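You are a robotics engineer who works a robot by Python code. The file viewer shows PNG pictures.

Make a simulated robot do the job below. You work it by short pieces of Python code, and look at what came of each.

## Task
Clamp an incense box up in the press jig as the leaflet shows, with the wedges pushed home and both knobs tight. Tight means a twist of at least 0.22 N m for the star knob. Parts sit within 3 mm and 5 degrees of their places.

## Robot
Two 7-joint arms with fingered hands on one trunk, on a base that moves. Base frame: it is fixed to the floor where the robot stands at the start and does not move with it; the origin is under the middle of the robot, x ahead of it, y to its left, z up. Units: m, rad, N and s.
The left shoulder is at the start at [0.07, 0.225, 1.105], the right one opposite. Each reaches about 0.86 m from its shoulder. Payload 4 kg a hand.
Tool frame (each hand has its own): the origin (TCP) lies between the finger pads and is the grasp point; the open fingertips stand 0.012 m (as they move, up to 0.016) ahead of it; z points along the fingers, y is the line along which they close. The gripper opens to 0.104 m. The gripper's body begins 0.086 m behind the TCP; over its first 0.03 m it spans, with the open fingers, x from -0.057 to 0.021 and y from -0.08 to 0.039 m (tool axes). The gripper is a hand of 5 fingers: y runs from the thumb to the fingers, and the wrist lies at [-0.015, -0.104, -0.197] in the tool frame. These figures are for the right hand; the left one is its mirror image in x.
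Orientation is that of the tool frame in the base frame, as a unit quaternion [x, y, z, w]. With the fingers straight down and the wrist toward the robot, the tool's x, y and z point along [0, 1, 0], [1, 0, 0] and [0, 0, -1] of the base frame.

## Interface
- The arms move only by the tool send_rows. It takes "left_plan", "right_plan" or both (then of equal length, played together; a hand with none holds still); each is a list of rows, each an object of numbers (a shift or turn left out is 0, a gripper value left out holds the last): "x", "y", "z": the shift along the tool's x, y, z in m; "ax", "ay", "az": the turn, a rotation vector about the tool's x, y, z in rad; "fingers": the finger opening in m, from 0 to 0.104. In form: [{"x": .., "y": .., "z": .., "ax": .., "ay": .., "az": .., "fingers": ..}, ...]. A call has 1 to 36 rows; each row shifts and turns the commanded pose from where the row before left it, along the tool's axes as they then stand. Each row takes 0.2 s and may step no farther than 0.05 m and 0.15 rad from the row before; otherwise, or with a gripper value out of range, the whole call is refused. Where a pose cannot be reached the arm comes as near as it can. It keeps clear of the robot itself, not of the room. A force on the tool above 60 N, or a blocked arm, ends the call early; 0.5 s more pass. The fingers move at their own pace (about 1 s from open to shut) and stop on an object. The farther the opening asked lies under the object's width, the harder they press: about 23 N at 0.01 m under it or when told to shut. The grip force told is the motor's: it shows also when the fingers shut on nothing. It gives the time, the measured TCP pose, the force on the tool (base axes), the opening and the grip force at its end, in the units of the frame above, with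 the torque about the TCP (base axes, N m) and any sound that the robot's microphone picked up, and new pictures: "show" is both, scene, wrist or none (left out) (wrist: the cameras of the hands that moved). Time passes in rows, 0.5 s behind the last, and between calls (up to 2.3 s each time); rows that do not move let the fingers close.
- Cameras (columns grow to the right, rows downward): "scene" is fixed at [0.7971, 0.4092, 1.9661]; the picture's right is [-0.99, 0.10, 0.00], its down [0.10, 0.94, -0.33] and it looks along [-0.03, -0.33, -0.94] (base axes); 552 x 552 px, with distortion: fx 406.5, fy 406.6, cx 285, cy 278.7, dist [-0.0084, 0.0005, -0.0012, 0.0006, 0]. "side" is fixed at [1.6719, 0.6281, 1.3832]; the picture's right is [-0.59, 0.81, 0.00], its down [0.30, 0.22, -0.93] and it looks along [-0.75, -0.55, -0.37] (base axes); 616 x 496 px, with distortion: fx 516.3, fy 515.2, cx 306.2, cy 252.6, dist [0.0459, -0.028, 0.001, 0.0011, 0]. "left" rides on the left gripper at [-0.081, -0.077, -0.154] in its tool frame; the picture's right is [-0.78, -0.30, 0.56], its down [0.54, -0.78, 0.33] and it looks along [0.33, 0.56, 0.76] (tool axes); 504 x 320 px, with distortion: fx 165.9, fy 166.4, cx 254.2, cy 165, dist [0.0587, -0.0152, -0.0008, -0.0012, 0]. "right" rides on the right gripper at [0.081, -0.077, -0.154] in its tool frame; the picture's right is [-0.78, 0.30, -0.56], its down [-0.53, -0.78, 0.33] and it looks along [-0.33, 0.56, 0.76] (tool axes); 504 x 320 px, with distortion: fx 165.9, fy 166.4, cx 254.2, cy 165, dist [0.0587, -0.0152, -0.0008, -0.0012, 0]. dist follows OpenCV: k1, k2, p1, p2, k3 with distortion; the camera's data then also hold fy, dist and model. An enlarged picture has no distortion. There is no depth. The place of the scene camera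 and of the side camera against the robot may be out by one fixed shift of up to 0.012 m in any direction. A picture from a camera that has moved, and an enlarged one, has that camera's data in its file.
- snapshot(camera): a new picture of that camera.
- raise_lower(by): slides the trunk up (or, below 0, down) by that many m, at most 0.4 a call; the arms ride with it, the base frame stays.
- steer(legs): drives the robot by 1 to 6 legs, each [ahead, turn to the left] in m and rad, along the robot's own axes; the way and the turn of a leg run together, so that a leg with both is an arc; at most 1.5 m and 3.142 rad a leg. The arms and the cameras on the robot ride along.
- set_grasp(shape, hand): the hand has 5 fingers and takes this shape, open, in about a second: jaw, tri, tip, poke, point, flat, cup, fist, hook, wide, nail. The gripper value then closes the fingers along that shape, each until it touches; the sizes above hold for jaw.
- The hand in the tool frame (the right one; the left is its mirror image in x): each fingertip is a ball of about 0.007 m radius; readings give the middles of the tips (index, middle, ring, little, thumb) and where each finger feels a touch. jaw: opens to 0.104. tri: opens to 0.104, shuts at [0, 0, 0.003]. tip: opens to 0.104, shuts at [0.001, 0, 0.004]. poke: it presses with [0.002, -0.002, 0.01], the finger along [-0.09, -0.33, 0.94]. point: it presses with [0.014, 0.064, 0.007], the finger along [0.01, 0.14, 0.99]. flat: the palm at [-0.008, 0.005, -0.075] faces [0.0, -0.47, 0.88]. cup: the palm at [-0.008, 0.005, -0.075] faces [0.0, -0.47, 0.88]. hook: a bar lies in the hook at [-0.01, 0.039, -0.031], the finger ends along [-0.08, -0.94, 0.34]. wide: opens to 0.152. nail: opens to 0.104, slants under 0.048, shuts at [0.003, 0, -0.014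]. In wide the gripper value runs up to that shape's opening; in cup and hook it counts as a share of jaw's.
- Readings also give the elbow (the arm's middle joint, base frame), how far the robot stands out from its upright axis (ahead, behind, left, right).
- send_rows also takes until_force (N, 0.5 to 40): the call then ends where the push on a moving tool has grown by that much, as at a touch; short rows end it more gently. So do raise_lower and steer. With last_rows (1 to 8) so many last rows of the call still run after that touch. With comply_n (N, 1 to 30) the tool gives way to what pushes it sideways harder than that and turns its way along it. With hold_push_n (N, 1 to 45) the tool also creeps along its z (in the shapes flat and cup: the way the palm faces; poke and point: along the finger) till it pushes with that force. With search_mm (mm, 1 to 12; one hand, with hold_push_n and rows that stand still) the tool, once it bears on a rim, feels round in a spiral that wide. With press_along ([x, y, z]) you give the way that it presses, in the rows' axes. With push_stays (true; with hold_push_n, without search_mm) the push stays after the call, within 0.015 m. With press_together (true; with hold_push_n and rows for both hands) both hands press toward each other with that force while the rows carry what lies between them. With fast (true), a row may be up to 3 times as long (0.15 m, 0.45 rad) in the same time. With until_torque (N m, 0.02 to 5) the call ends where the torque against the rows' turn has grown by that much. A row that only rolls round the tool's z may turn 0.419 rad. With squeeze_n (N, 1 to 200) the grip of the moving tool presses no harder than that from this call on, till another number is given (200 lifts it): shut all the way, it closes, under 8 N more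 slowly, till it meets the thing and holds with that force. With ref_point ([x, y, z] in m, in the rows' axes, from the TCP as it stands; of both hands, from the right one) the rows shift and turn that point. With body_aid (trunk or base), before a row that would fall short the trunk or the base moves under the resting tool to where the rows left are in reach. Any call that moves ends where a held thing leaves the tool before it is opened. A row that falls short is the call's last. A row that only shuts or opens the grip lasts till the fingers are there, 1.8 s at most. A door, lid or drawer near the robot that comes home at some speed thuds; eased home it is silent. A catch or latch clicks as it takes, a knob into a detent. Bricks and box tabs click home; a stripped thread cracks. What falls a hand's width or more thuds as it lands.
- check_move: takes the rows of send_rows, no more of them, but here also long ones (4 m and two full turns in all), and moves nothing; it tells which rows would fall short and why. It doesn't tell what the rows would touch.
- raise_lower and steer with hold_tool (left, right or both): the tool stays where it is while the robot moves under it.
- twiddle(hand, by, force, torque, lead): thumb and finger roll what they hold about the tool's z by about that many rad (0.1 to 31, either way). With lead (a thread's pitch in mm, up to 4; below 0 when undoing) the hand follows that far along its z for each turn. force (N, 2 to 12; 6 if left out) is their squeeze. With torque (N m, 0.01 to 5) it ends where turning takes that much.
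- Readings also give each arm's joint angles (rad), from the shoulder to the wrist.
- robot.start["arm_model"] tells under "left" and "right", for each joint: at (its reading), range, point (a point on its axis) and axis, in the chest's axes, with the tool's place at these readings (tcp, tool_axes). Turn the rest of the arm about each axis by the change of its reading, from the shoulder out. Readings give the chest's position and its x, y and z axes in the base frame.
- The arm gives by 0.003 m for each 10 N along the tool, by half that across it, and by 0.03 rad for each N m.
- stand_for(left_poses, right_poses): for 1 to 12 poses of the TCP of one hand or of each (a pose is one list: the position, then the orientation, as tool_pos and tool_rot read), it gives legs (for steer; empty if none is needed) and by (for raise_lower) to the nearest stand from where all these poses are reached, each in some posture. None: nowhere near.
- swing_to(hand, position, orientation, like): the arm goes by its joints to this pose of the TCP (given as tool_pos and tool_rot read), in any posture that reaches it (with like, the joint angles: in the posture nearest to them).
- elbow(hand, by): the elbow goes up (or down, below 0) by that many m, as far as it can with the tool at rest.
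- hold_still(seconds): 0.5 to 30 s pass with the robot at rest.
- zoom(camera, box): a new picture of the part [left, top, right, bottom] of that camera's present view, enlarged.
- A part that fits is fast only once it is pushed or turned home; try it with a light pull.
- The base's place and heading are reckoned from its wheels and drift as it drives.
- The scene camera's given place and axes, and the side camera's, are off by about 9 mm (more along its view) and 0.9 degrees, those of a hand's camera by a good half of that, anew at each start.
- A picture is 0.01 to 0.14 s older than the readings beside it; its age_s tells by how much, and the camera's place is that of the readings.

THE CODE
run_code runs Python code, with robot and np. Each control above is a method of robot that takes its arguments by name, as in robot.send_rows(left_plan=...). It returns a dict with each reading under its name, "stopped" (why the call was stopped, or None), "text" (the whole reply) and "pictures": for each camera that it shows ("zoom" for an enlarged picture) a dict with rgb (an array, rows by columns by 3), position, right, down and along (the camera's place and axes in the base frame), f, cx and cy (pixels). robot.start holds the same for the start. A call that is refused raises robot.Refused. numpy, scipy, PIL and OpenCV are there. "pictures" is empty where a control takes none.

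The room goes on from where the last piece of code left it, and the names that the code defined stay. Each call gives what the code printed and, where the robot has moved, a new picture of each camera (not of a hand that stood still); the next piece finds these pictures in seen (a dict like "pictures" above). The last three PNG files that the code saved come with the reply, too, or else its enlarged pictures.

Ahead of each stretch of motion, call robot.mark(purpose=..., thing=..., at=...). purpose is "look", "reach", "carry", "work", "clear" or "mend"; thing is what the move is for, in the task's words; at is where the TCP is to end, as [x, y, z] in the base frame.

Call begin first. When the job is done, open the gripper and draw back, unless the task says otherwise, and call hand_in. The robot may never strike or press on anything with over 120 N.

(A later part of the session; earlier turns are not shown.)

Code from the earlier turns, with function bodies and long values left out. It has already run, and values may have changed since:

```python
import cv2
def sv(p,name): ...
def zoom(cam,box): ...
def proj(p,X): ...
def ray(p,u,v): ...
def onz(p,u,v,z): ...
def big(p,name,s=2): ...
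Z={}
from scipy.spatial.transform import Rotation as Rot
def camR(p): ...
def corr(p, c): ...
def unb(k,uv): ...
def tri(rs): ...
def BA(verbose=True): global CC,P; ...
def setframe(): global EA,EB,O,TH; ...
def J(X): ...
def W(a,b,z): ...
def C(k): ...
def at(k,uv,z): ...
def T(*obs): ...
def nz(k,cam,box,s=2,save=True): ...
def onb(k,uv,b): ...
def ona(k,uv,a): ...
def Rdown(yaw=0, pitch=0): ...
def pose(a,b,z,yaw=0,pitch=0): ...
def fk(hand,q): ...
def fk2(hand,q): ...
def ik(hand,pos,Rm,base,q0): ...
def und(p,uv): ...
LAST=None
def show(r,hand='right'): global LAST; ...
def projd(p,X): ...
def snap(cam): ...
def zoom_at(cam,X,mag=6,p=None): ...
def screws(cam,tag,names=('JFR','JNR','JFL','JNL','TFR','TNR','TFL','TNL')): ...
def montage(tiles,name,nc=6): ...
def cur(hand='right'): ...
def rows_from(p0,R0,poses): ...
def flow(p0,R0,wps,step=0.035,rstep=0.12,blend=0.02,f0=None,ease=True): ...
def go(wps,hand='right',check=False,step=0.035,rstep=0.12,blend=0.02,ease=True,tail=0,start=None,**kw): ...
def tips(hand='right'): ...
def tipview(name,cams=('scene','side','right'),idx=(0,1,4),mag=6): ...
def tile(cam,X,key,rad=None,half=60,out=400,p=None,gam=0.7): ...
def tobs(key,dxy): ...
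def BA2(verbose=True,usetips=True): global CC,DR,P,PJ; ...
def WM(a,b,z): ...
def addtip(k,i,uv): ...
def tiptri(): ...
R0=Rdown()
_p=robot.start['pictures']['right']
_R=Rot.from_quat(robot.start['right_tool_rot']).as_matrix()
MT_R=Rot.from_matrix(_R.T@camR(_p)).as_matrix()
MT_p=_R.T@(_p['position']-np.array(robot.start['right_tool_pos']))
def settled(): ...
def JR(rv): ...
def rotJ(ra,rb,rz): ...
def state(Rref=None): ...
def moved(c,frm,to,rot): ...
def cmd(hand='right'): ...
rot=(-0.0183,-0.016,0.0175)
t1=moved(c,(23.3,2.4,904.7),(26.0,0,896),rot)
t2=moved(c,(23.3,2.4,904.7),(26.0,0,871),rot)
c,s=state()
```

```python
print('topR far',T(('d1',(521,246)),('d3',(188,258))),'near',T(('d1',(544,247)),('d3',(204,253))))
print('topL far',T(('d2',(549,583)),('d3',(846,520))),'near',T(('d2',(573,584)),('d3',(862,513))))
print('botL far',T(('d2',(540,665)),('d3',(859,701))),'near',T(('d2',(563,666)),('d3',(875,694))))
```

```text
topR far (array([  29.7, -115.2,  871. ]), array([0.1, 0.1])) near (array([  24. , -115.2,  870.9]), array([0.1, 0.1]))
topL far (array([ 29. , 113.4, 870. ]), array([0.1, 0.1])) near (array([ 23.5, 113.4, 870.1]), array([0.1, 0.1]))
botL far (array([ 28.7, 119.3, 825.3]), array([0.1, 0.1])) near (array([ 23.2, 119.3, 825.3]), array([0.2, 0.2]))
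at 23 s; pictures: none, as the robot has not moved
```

```python
rot=(0.003,0,-0.002)
f=(26.5,-0.9,870.5)
t1=moved(c,f,(26.2,-0.1,866),rot);t2=moved(c,f,(26.2,-0.1,836.5),rot)
r=go([t1,t2],start=c,step=0.005,blend=0.002,until_force=5)
print(r['right_touch'])
c,s=state()
nz('d3','side',[265,225,385,322])
```

```text
t 25.3 stop stopped in row 7 (right hand): the force on the tool changed by as much as was asked; the commanded pose now lies on the row's line, as far along as the tool got J [ 30.   -0.4 849.8] F [-0.6, 0.7, -0.7] Tq [0.01, 0.0, 0.03] open 0.0007 grip 20.0
{'right_touch': [[0.0072, 0.0012, 0.0028], [-0.0084, 0.0009, 0.0033], None, None, [0.0, -0.005, 0.0031]], "right joints allow a turn about the tool's z of": [1.396, -1.396], 'stopped in row 7 (right hand)': "the force on the tool changed by as much as was asked; the commanded pose now lies on the row's line, as far along as the tool got"}
[[0.0072, 0.0012, 0.0028], [-0.0084, 0.0009, 0.0033], None, None, [0.0, -0.005, 0.0031]]
cmd [ 30.4   0.1 849.5] [-0.0184 -0.0108  0.0105]
now [ 29.3   1.4 849.4] [-0.0143 -0.0105  0.0106]
at 25 s; pictures: scene, right, side, d3.png
```

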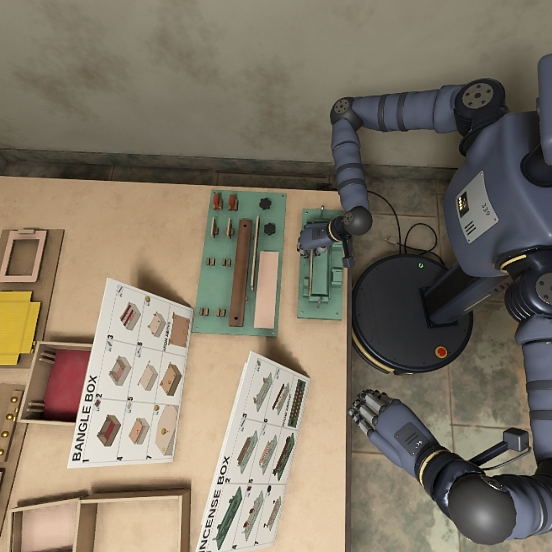

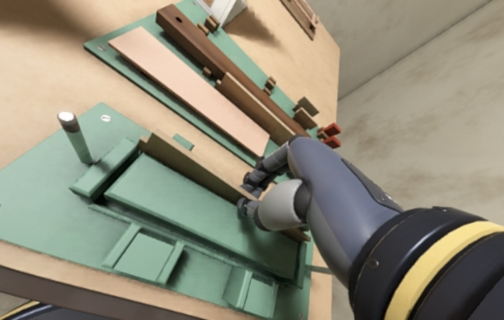

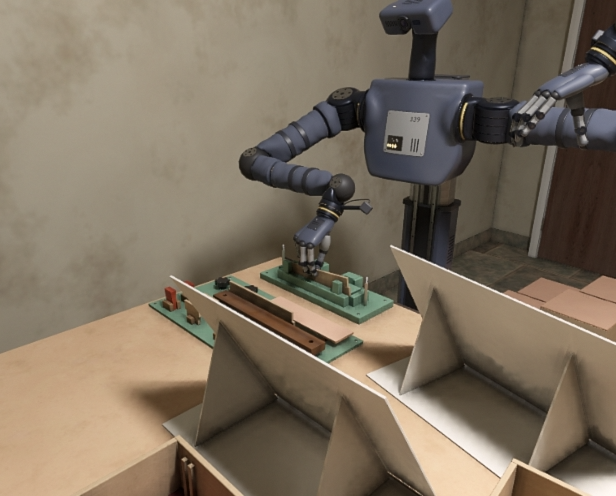

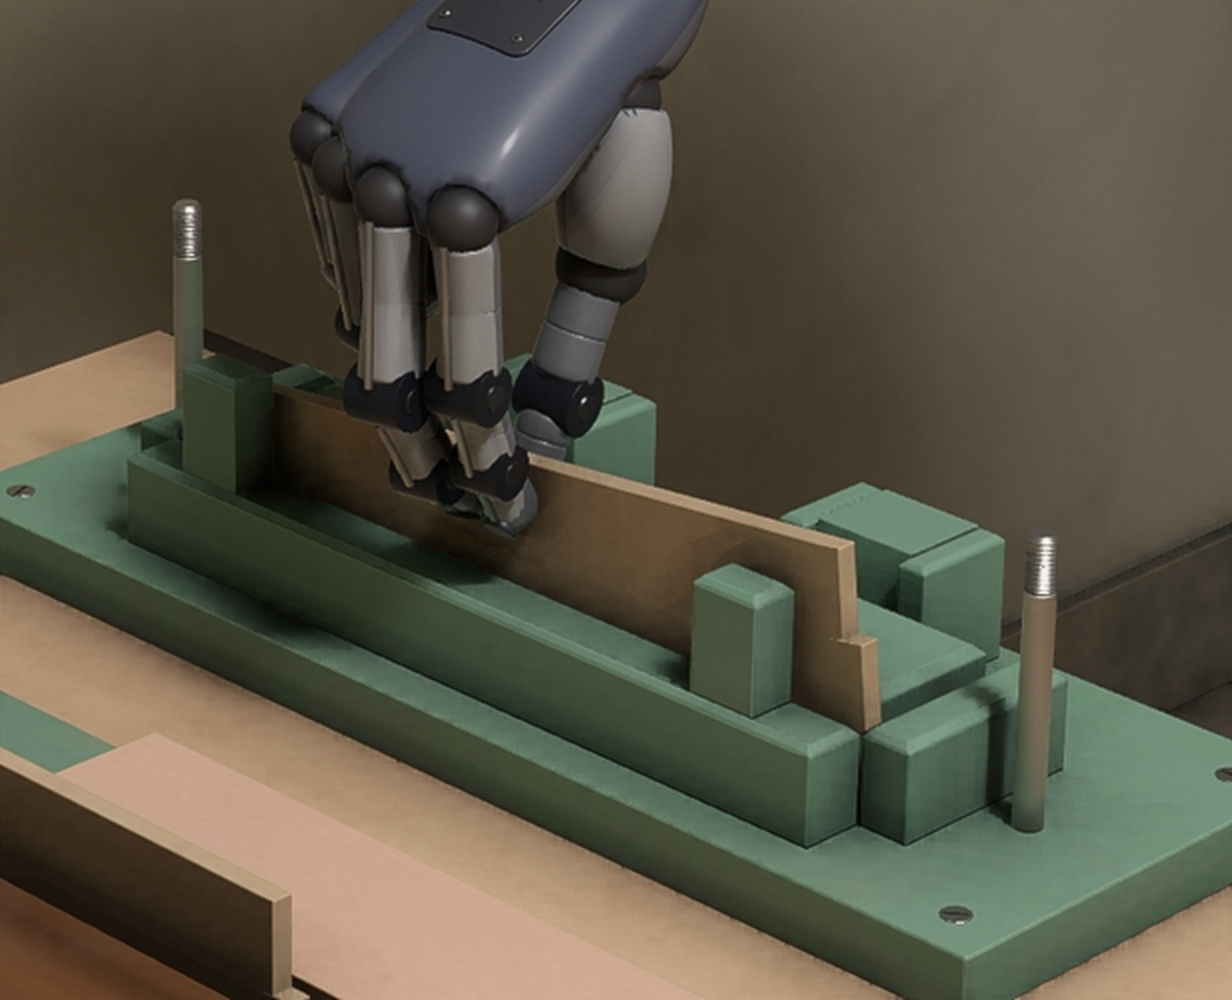

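```python
nz('d1','scene',[290,195,340,245]);nz('d2','scene',[285,265,335,315]);nz('d4','side',[325,260,375,300])
for n,uv in [('topL far',(839,548)),('tab top far',(861,643)),('bot far',(866,731)),('top at post R',(274,390))]:print(n,ona('d3',uv,.0290))
```

```text
topL far [ 29.  111.6 862.2]
tab top far [ 29.  119.5 840.5]
bot far [ 29.  122.1 818.5]
top at post R [ 29.  -82.8 843.2]
at 25 s; pictures: d1.png, d2.png, d4.png
```

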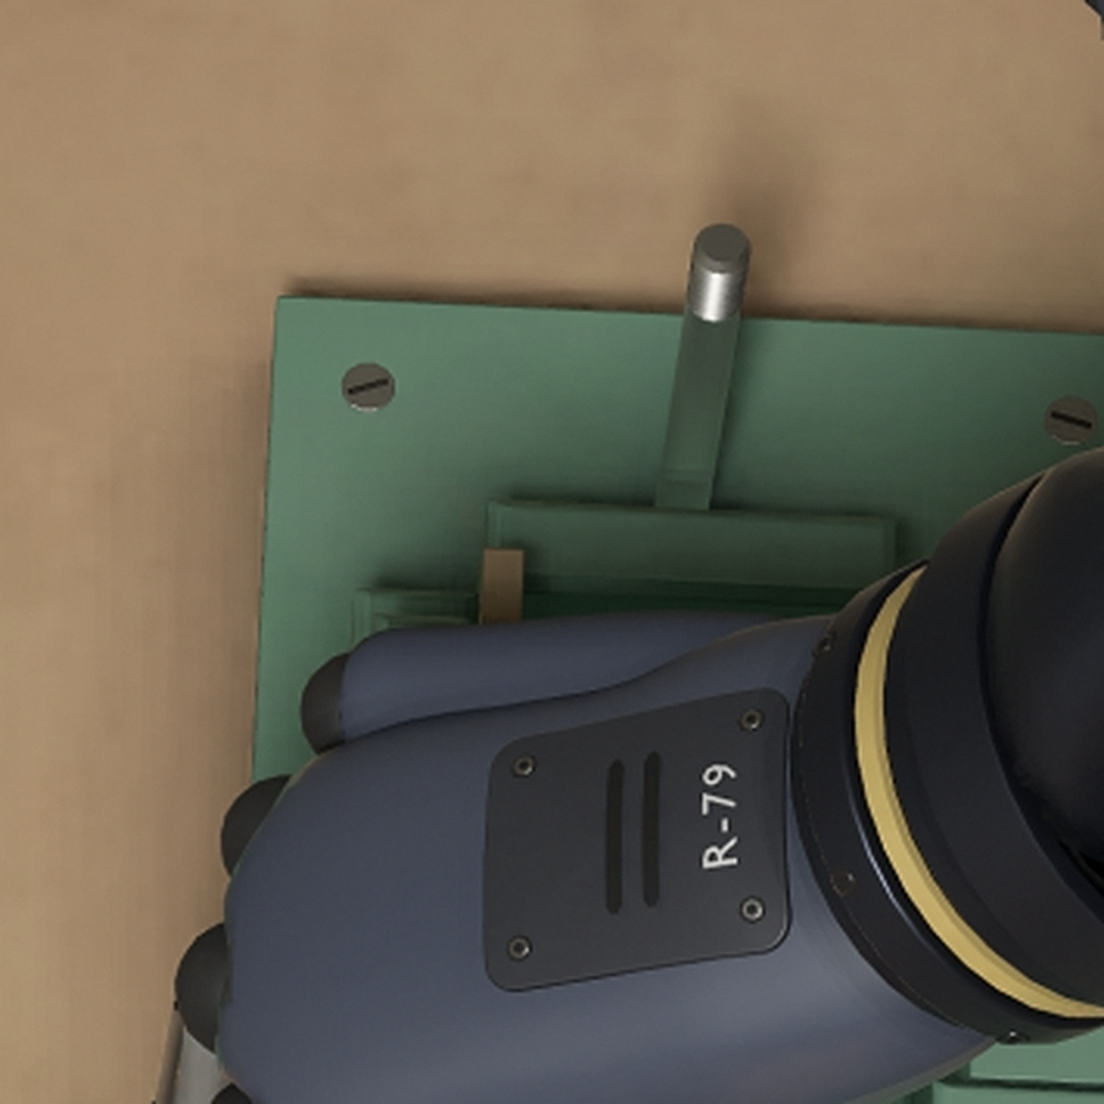

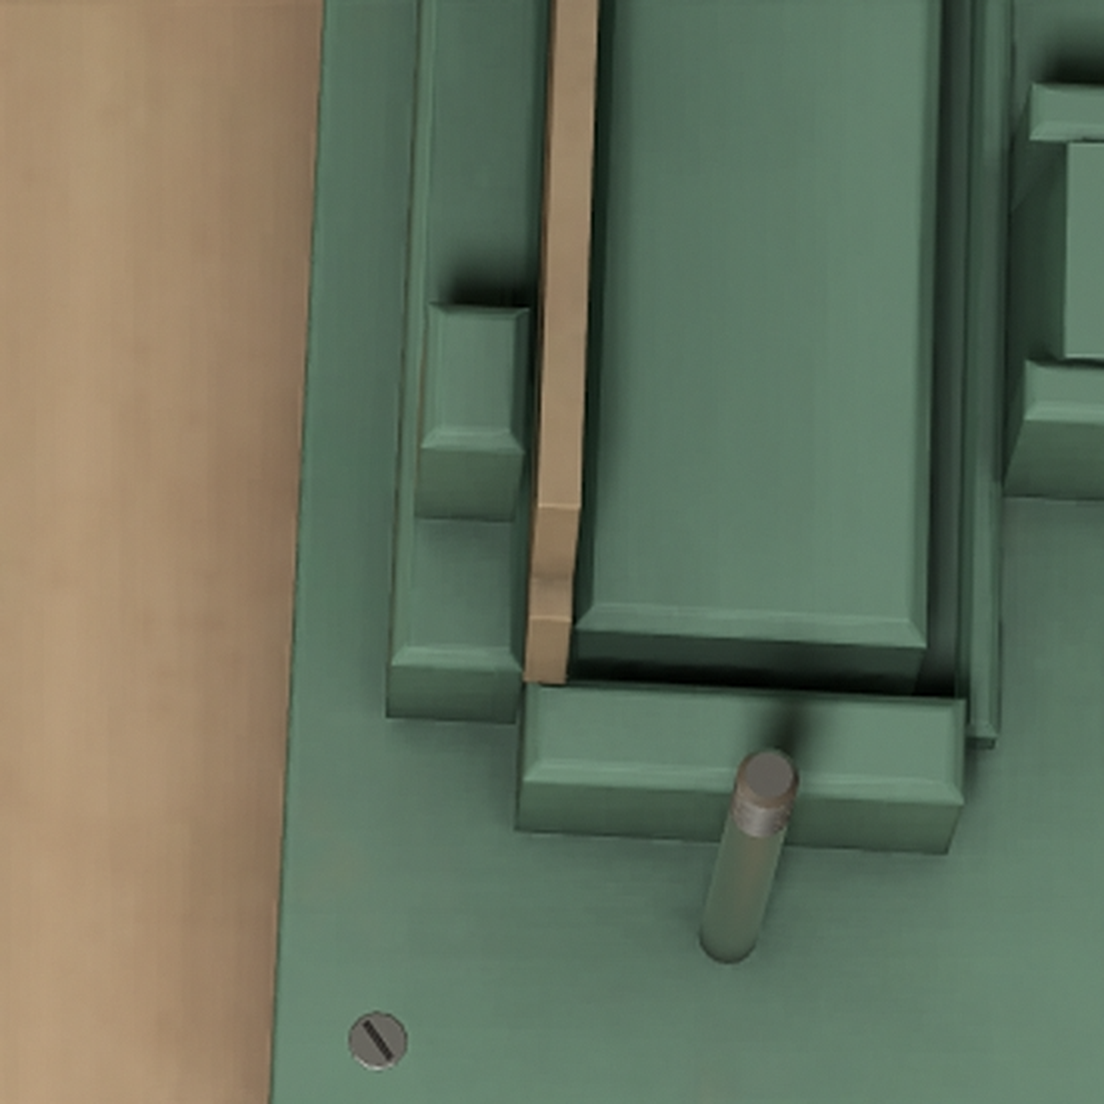

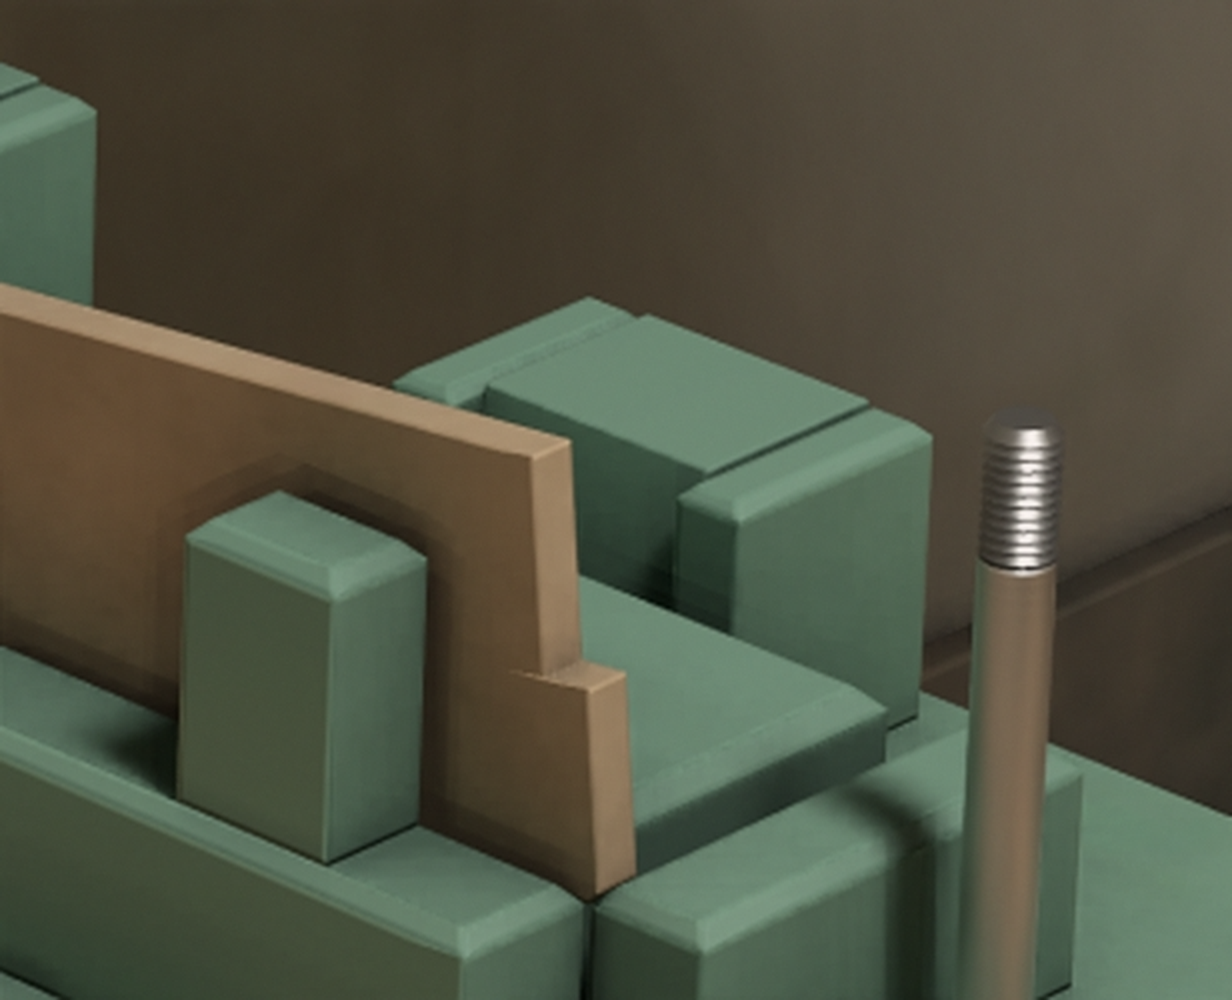

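```python
A=T(('d2',(539,505)),('d4',(532,459)));B=T(('d2',(528,618)),('d4',(588,684)));Cc=T(('d2',(525,682)),('d4',(594,897)))
print(A,B,Cc)
print('stop edge',T(('d2',(568,683)),('d4',(636,884))))
for z in (.838,.839,.840,.841):print(at('d1',(483,549),z))
```

```text
(array([ 29.6, 111.8, 861.9]), array([0.1, 0.1])) (array([ 29.7, 120.3, 840.7]), array([0., 0.])) (array([ 29.1, 121.9, 817.9]), array([0.2, 0.2]))
stop edge (array([ 23.2, 121.8, 817.4]), array([0.1, 0.1]))
[  29.7468 -116.3572  838.    ]
[  29.7814 -115.8328  839.    ]
[  29.816  -115.3085  840.    ]
[  29.8507 -114.7841  841.    ]
at 25 s; pictures: none, as the robot has not moved
```

```python
robot.mark(purpose='mend',thing='long wall',at=list(WM(30,0,837)))
f=(26.3,-1.6,845.2)
t1=moved(c,f,(26.2,-3.6,845.6),(-0.005,0,0));t2=moved(c,f,(26.2,-2.6,839.5),(-0.045,0,0));t3=moved(c,f,(26.2,-1.0,831.5),(-0.085,0,0))
rows=rows_from(*c,[t1,t1]+flow(*t1,[t2,t3],step=0.003,blend=0.001,ease=False))
r=show(robot.send_rows(right_plan=rows,until_force=7));print(r['right_touch'])
c,s=state()
nz('d3','side',[265,225,385,322])
```

```text
t 26.9 stop stopped in row 6 (right hand): the force on the tool changed by as much as was asked; the commanded pose now lies on the row's line, as far along as the tool got J [ 30.7  -2.5 848. ] F [-0.3, 0.0, -0.6] Tq [0.03, 0.0, 0.07] open 0.0006 grip 20.2
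{'right_touch': [[0.0078, 0.0007, 0.0027], [-0.0099, 0.0013, 0.003], None, None, [0.0005, -0.0052, 0.0034]], "right joints allow a turn about the tool's z of": [1.396, -4.363], 'stopped in row 6 (right hand)': "the force on the tool changed by as much as was asked; the commanded pose now lies on the row's line, as far along as the tool got"}
[[0.0078, 0.0007, 0.0027], [-0.0099, 0.0013, 0.003], None, None, [0.0005, -0.0052, 0.0034]]
cmd [ 30.3  -1.6 848.2] [-0.0752 -0.0104  0.0108]
now [ 30.8  -0.3 848.2] [-0.0666 -0.0072  0.0088]
at 27 s; pictures: scene, right, side, d3.png
```

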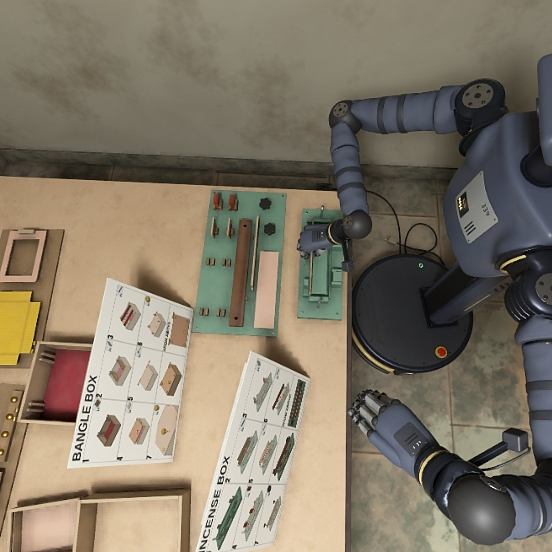

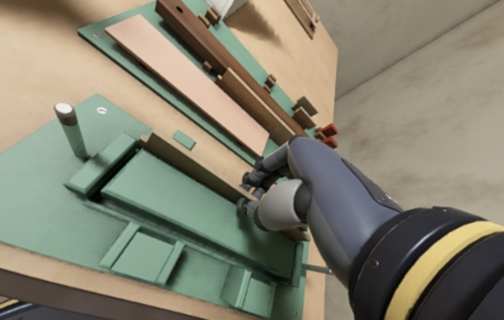

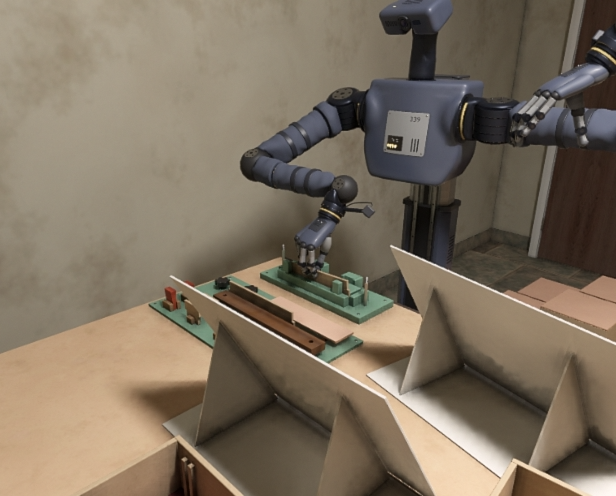

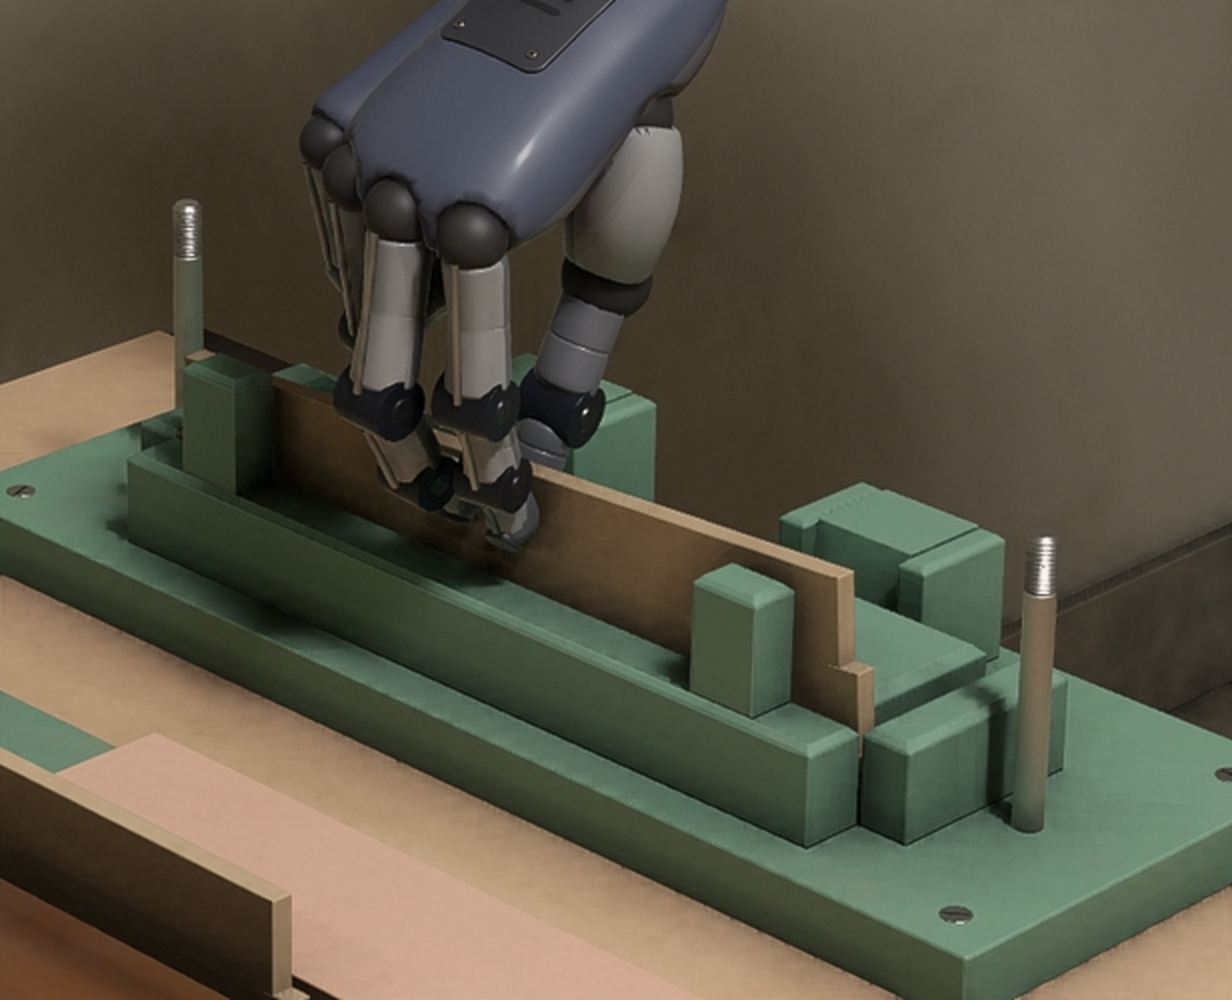

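```python
for n,uv in [('topL far',(838,576)),('tab top far',(857,675)),('bot far',(861,755)),('top at post R',(274,381)),('topR',(186,357))]:print(n,ona('d3',uv,.0293))
nz('d1','scene',[290,195,340,245],save=False);nz('d2','scene',[285,265,335,315],save=False)
im=np.hstack([Z['d1']['rgb'],Z['d2']['rgb']]);sv(cv2.resize(im,None,fx=1.5,fy=1.5,interpolation=cv2.INTER_CUBIC),'m.png')
zz=zoom_at('right',WM(26,118,820),mag=5);big(zz,'zr.png')
print(LAST['text'][:400])
```

```text
topL far [ 29.3 111.9 855.2]
tab top far [ 29.3 118.9 832.1]
bot far [ 29.3 121.1 812. ]
top at post R [ 29.3 -82.5 845.9]
topR [  29.3 -116.6  842.4]
time: 26.9
left_tool_pos: [0.6273, 0.4215, 1.2207]
left_tool_rot: [0.965, 0.262, 0.001, 0.001]
left_contact_force: [0.3, -0.2, 0.6]
left_wrist_torque: [0.02, 0.02, -0.01]
left_opening: 0.1035
left_gripper_force: 0.1
left_shape: jaw
left_fingertips: [[-0.0066, 0.0585, 0.0034], [0.0105, 0.0585, 0.0036], [0.0278, 0.0595, -0.0002], [0.0425, 0.057, -0.0194], [-0.0001, -0.0592, 0.0022]]
left_joint angle
at 27 s; pictures: m.png, zr.png
```

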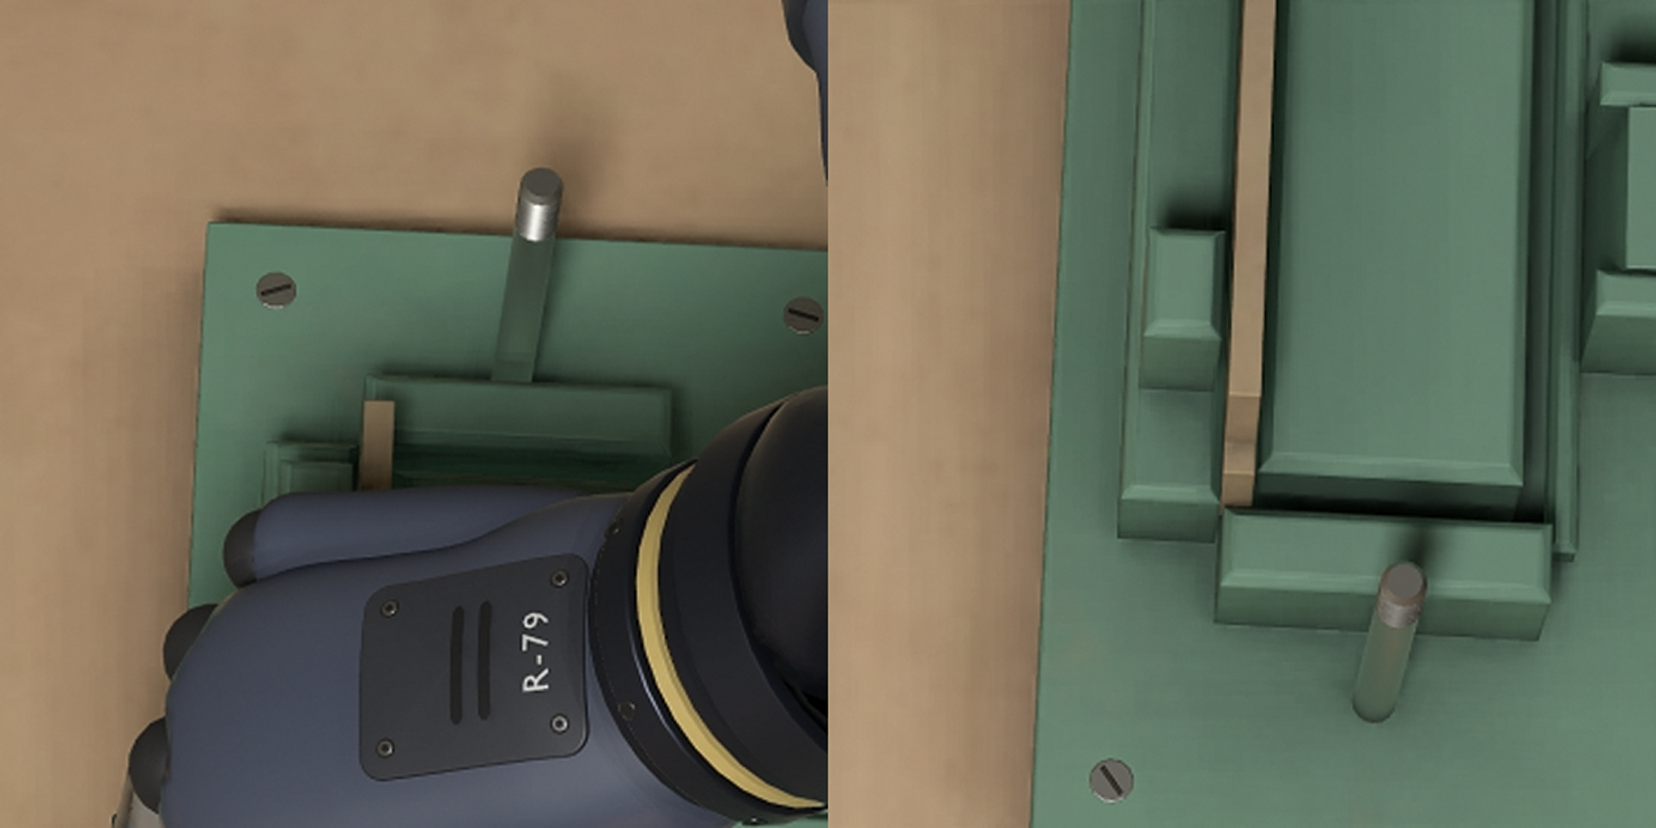

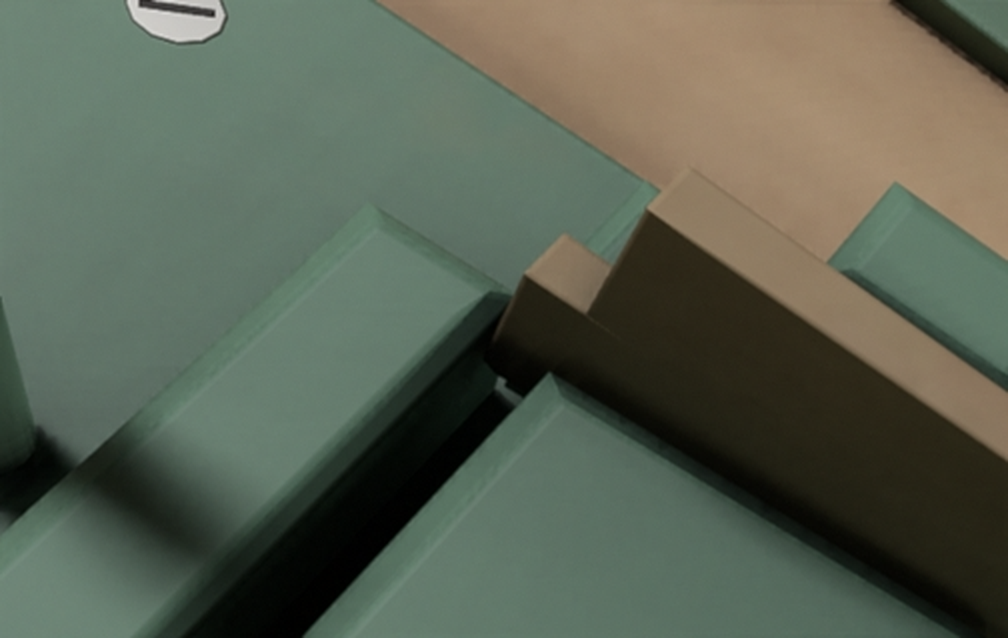

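```python
f=(26.6,-2.0,843.3)
t1=moved(c,f,(25.9,-1.0,840),(-0.025,0.005,0));t2=moved(c,f,(25.9,0,831.0),(-0.056,0.005,0))
r=go([t1,t2],start=c,step=0.003,blend=0.001,ease=False,until_force=12);print(r['right_touch'])
nz('d3','side',[265,225,385,322])
```

```text
t 28.2 stop None J [ 30.    0.7 837.7] F [1.5, 0.5, 6.2] Tq [0.04, 0.06, 0.04] open 0.0001 grip 19.7
{'right_touch': [[0.0074, 0.0006, 0.0031], [-0.0092, 0.0007, 0.0034], None, None, [-0.0003, -0.0074, 0.0045]], "right joints allow a turn about the tool's z of": [1.396, -4.363]}
[[0.0074, 0.0006, 0.0031], [-0.0092, 0.0007, 0.0034], None, None, [-0.0003, -0.0074, 0.0045]]
at 28 s; pictures: scene, right, side, d3.png
```

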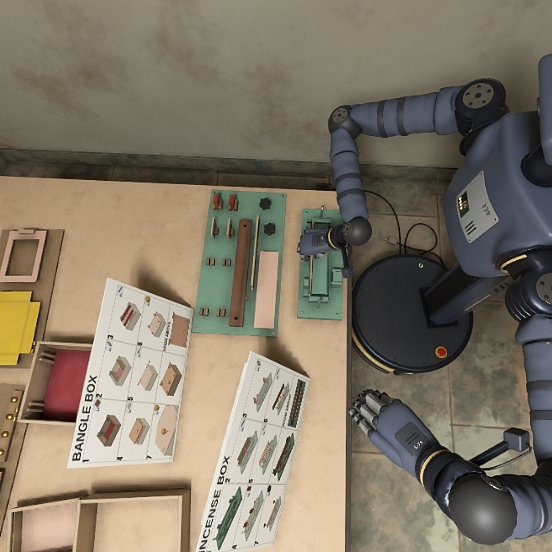

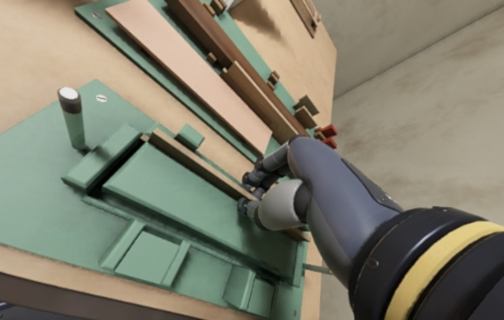

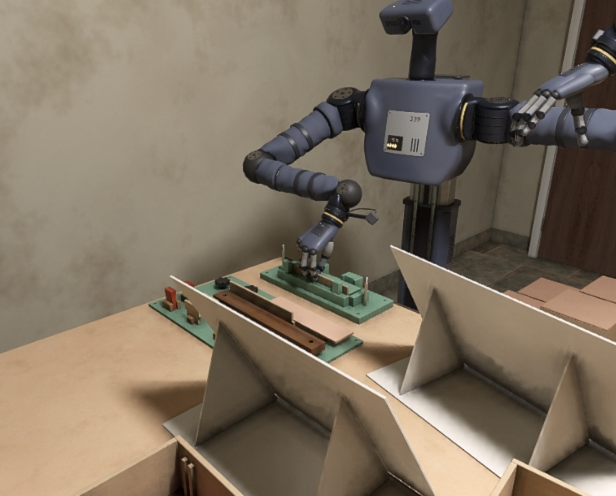

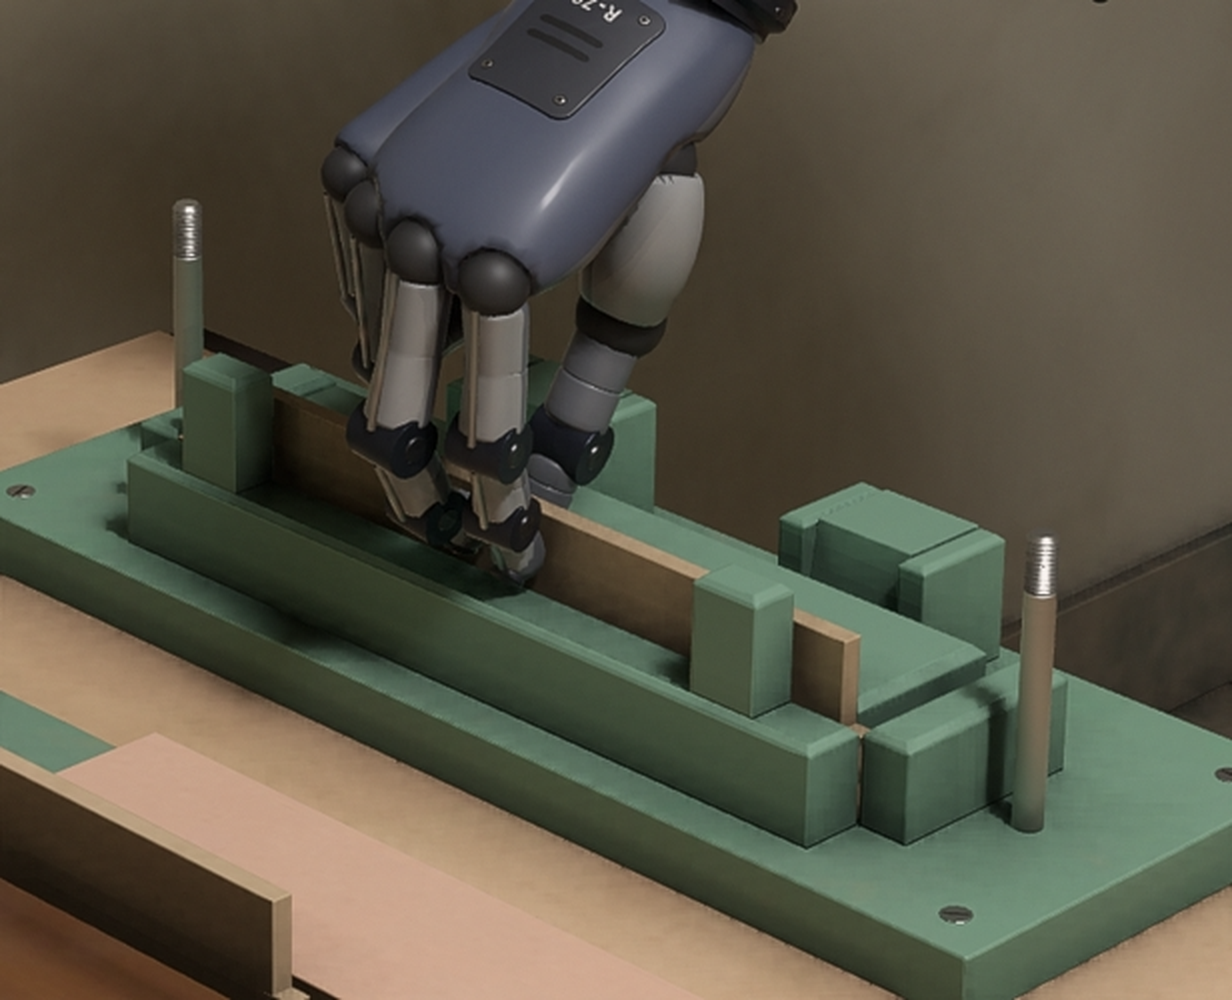

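```python
for n,uv in [('topL far',(843,641)),('top at post R',(274,396))]:print(n,ona('d3',uv,.0293))
print('wall1',[at('t1',u,.8287).round(1) for u in [(760,412),(782,413)]],[at('t2',u,.8287).round(1) for u in [(745,431),(770,432)]])
robot.mark(purpose='clear',thing='long wall',at=list(WM(30,0,870)))
r=show(robot.send_rows(right_plan=[{'fingers':0.02}]))
c=cmd()
robot.mark(purpose='reach',thing='second long wall',at=list(WM(198.6,-12.5,828)))
r=go([(c[0]+[0,0,.045],c[1]),(WM(198.6,-12.5,880),R0),(WM(198.6,-12.5,845),R0)],start=c,step=0.03,blend=0.02)
c,s=state()
tipview('b',cams=('side','right'))
```

```text
topL far [ 29.3 114.2 839.3]
top at post R [ 29.3 -82.5 841.7]
wall1 [array([ 201. , -127.1,  828.7]), array([ 195.4, -127.1,  828.7])] [array([200.6, 102. , 828.7]), array([194.6, 101.9, 828.7])]
t 30.2 stop None J [ 29.8   0.9 837.8] F [-0.6, -0.3, 0.5] Tq [-0.01, 0.04, -0.02] open 0.0222 grip 0.0
{'left_mean force': [-0.14, 0.3, 0.11], 'right_mean force': [0.49, -0.23, 0.94], 'right_touch': [None, None, None, None, [0.0041, -0.0237, 0.0124]], "right joints allow a turn about the tool's z of": [1.396, -4.363]}
t 32.8 stop None J [199.  -12.4 843.8] F [-0.2, 0.4, 0.4] Tq [-0.02, 0.01, 0.03] open 0.0206 grip 0.0
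{"right joints allow a turn about the tool's z of": [1.571, -2.094]}
cmd [199.1 -12.7 844.8] [0.0007 0.     0.0001]
now [198.4 -10.1 843.8] [ 0.0007 -0.0015 -0.001 ]
side 0 [606.1 537.8] 36.0
side 1 [553.  509.5] 35.7
side 4 [716.  468.9] 35.2
right 0 [490.6 251. ] 35.3
right 1 [555.7 295.1] 34.3
right 4 [467.9 431.3] 38.6
at 33 s; pictures: scene, right, side, bside.png, bright.png
```

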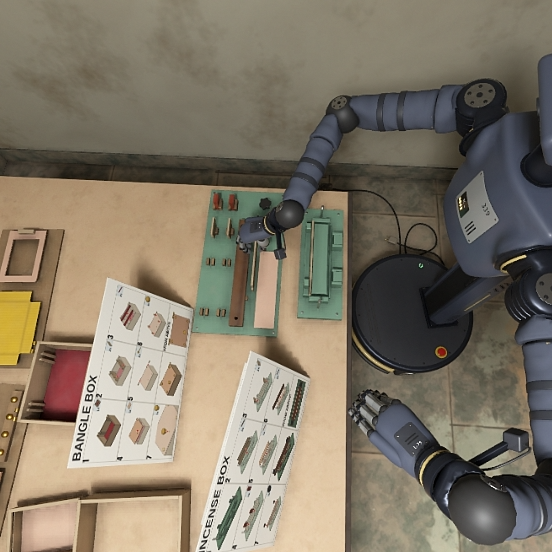

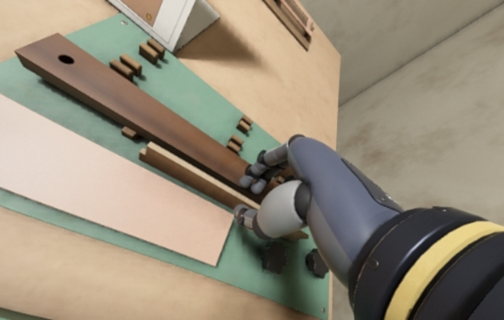

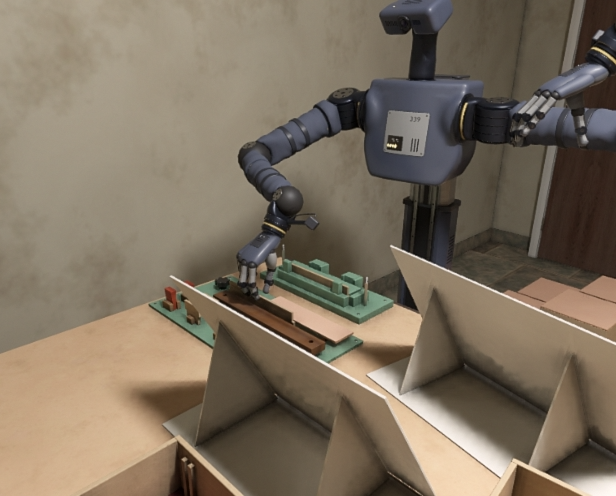

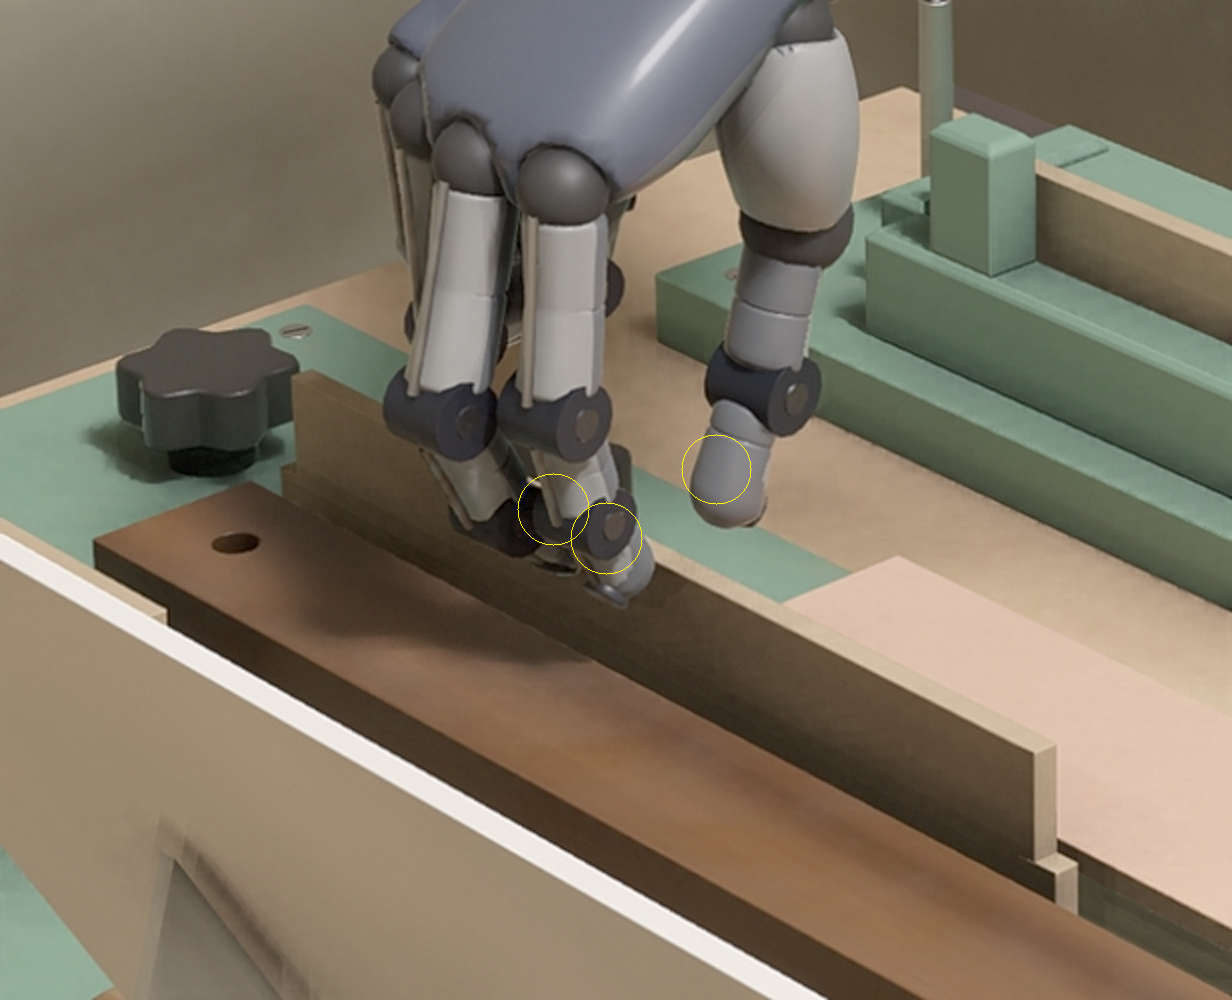

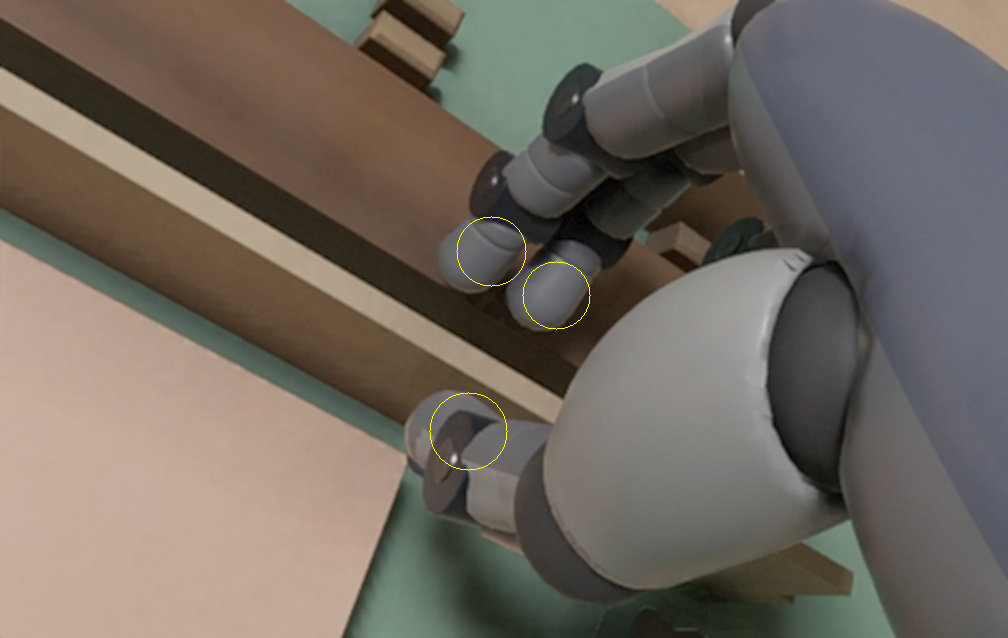

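```python
print(T(('bside',(622,566)),('bright',(474,257))),T(('bside',(729,491)),('bright',(447,432))),[(J(t)*1000).round(1) for t in tips()[[0,4]]])
nz('d1','scene',[290,195,340,245],save=False);nz('d2','scene',[285,265,335,315],save=False);nz('d3','side',[265,225,385,322])
im=np.hstack([Z['d1']['rgb'],Z['d2']['rgb']]);sv(cv2.resize(im,None,fx=1.5,fy=1.5,interpolation=cv2.INTER_CUBIC),'m.png')
```

```text
(array([214.3,  -2.2, 835.1]), array([1.1, 1.1])) (array([180.1,  -9.7, 836.7]), array([0.4, 0.4])) [array([215.5,  -3.9, 840.2]), array([180.9, -12.1, 840.8])]
at 33 s; pictures: d3.png, m.png
```

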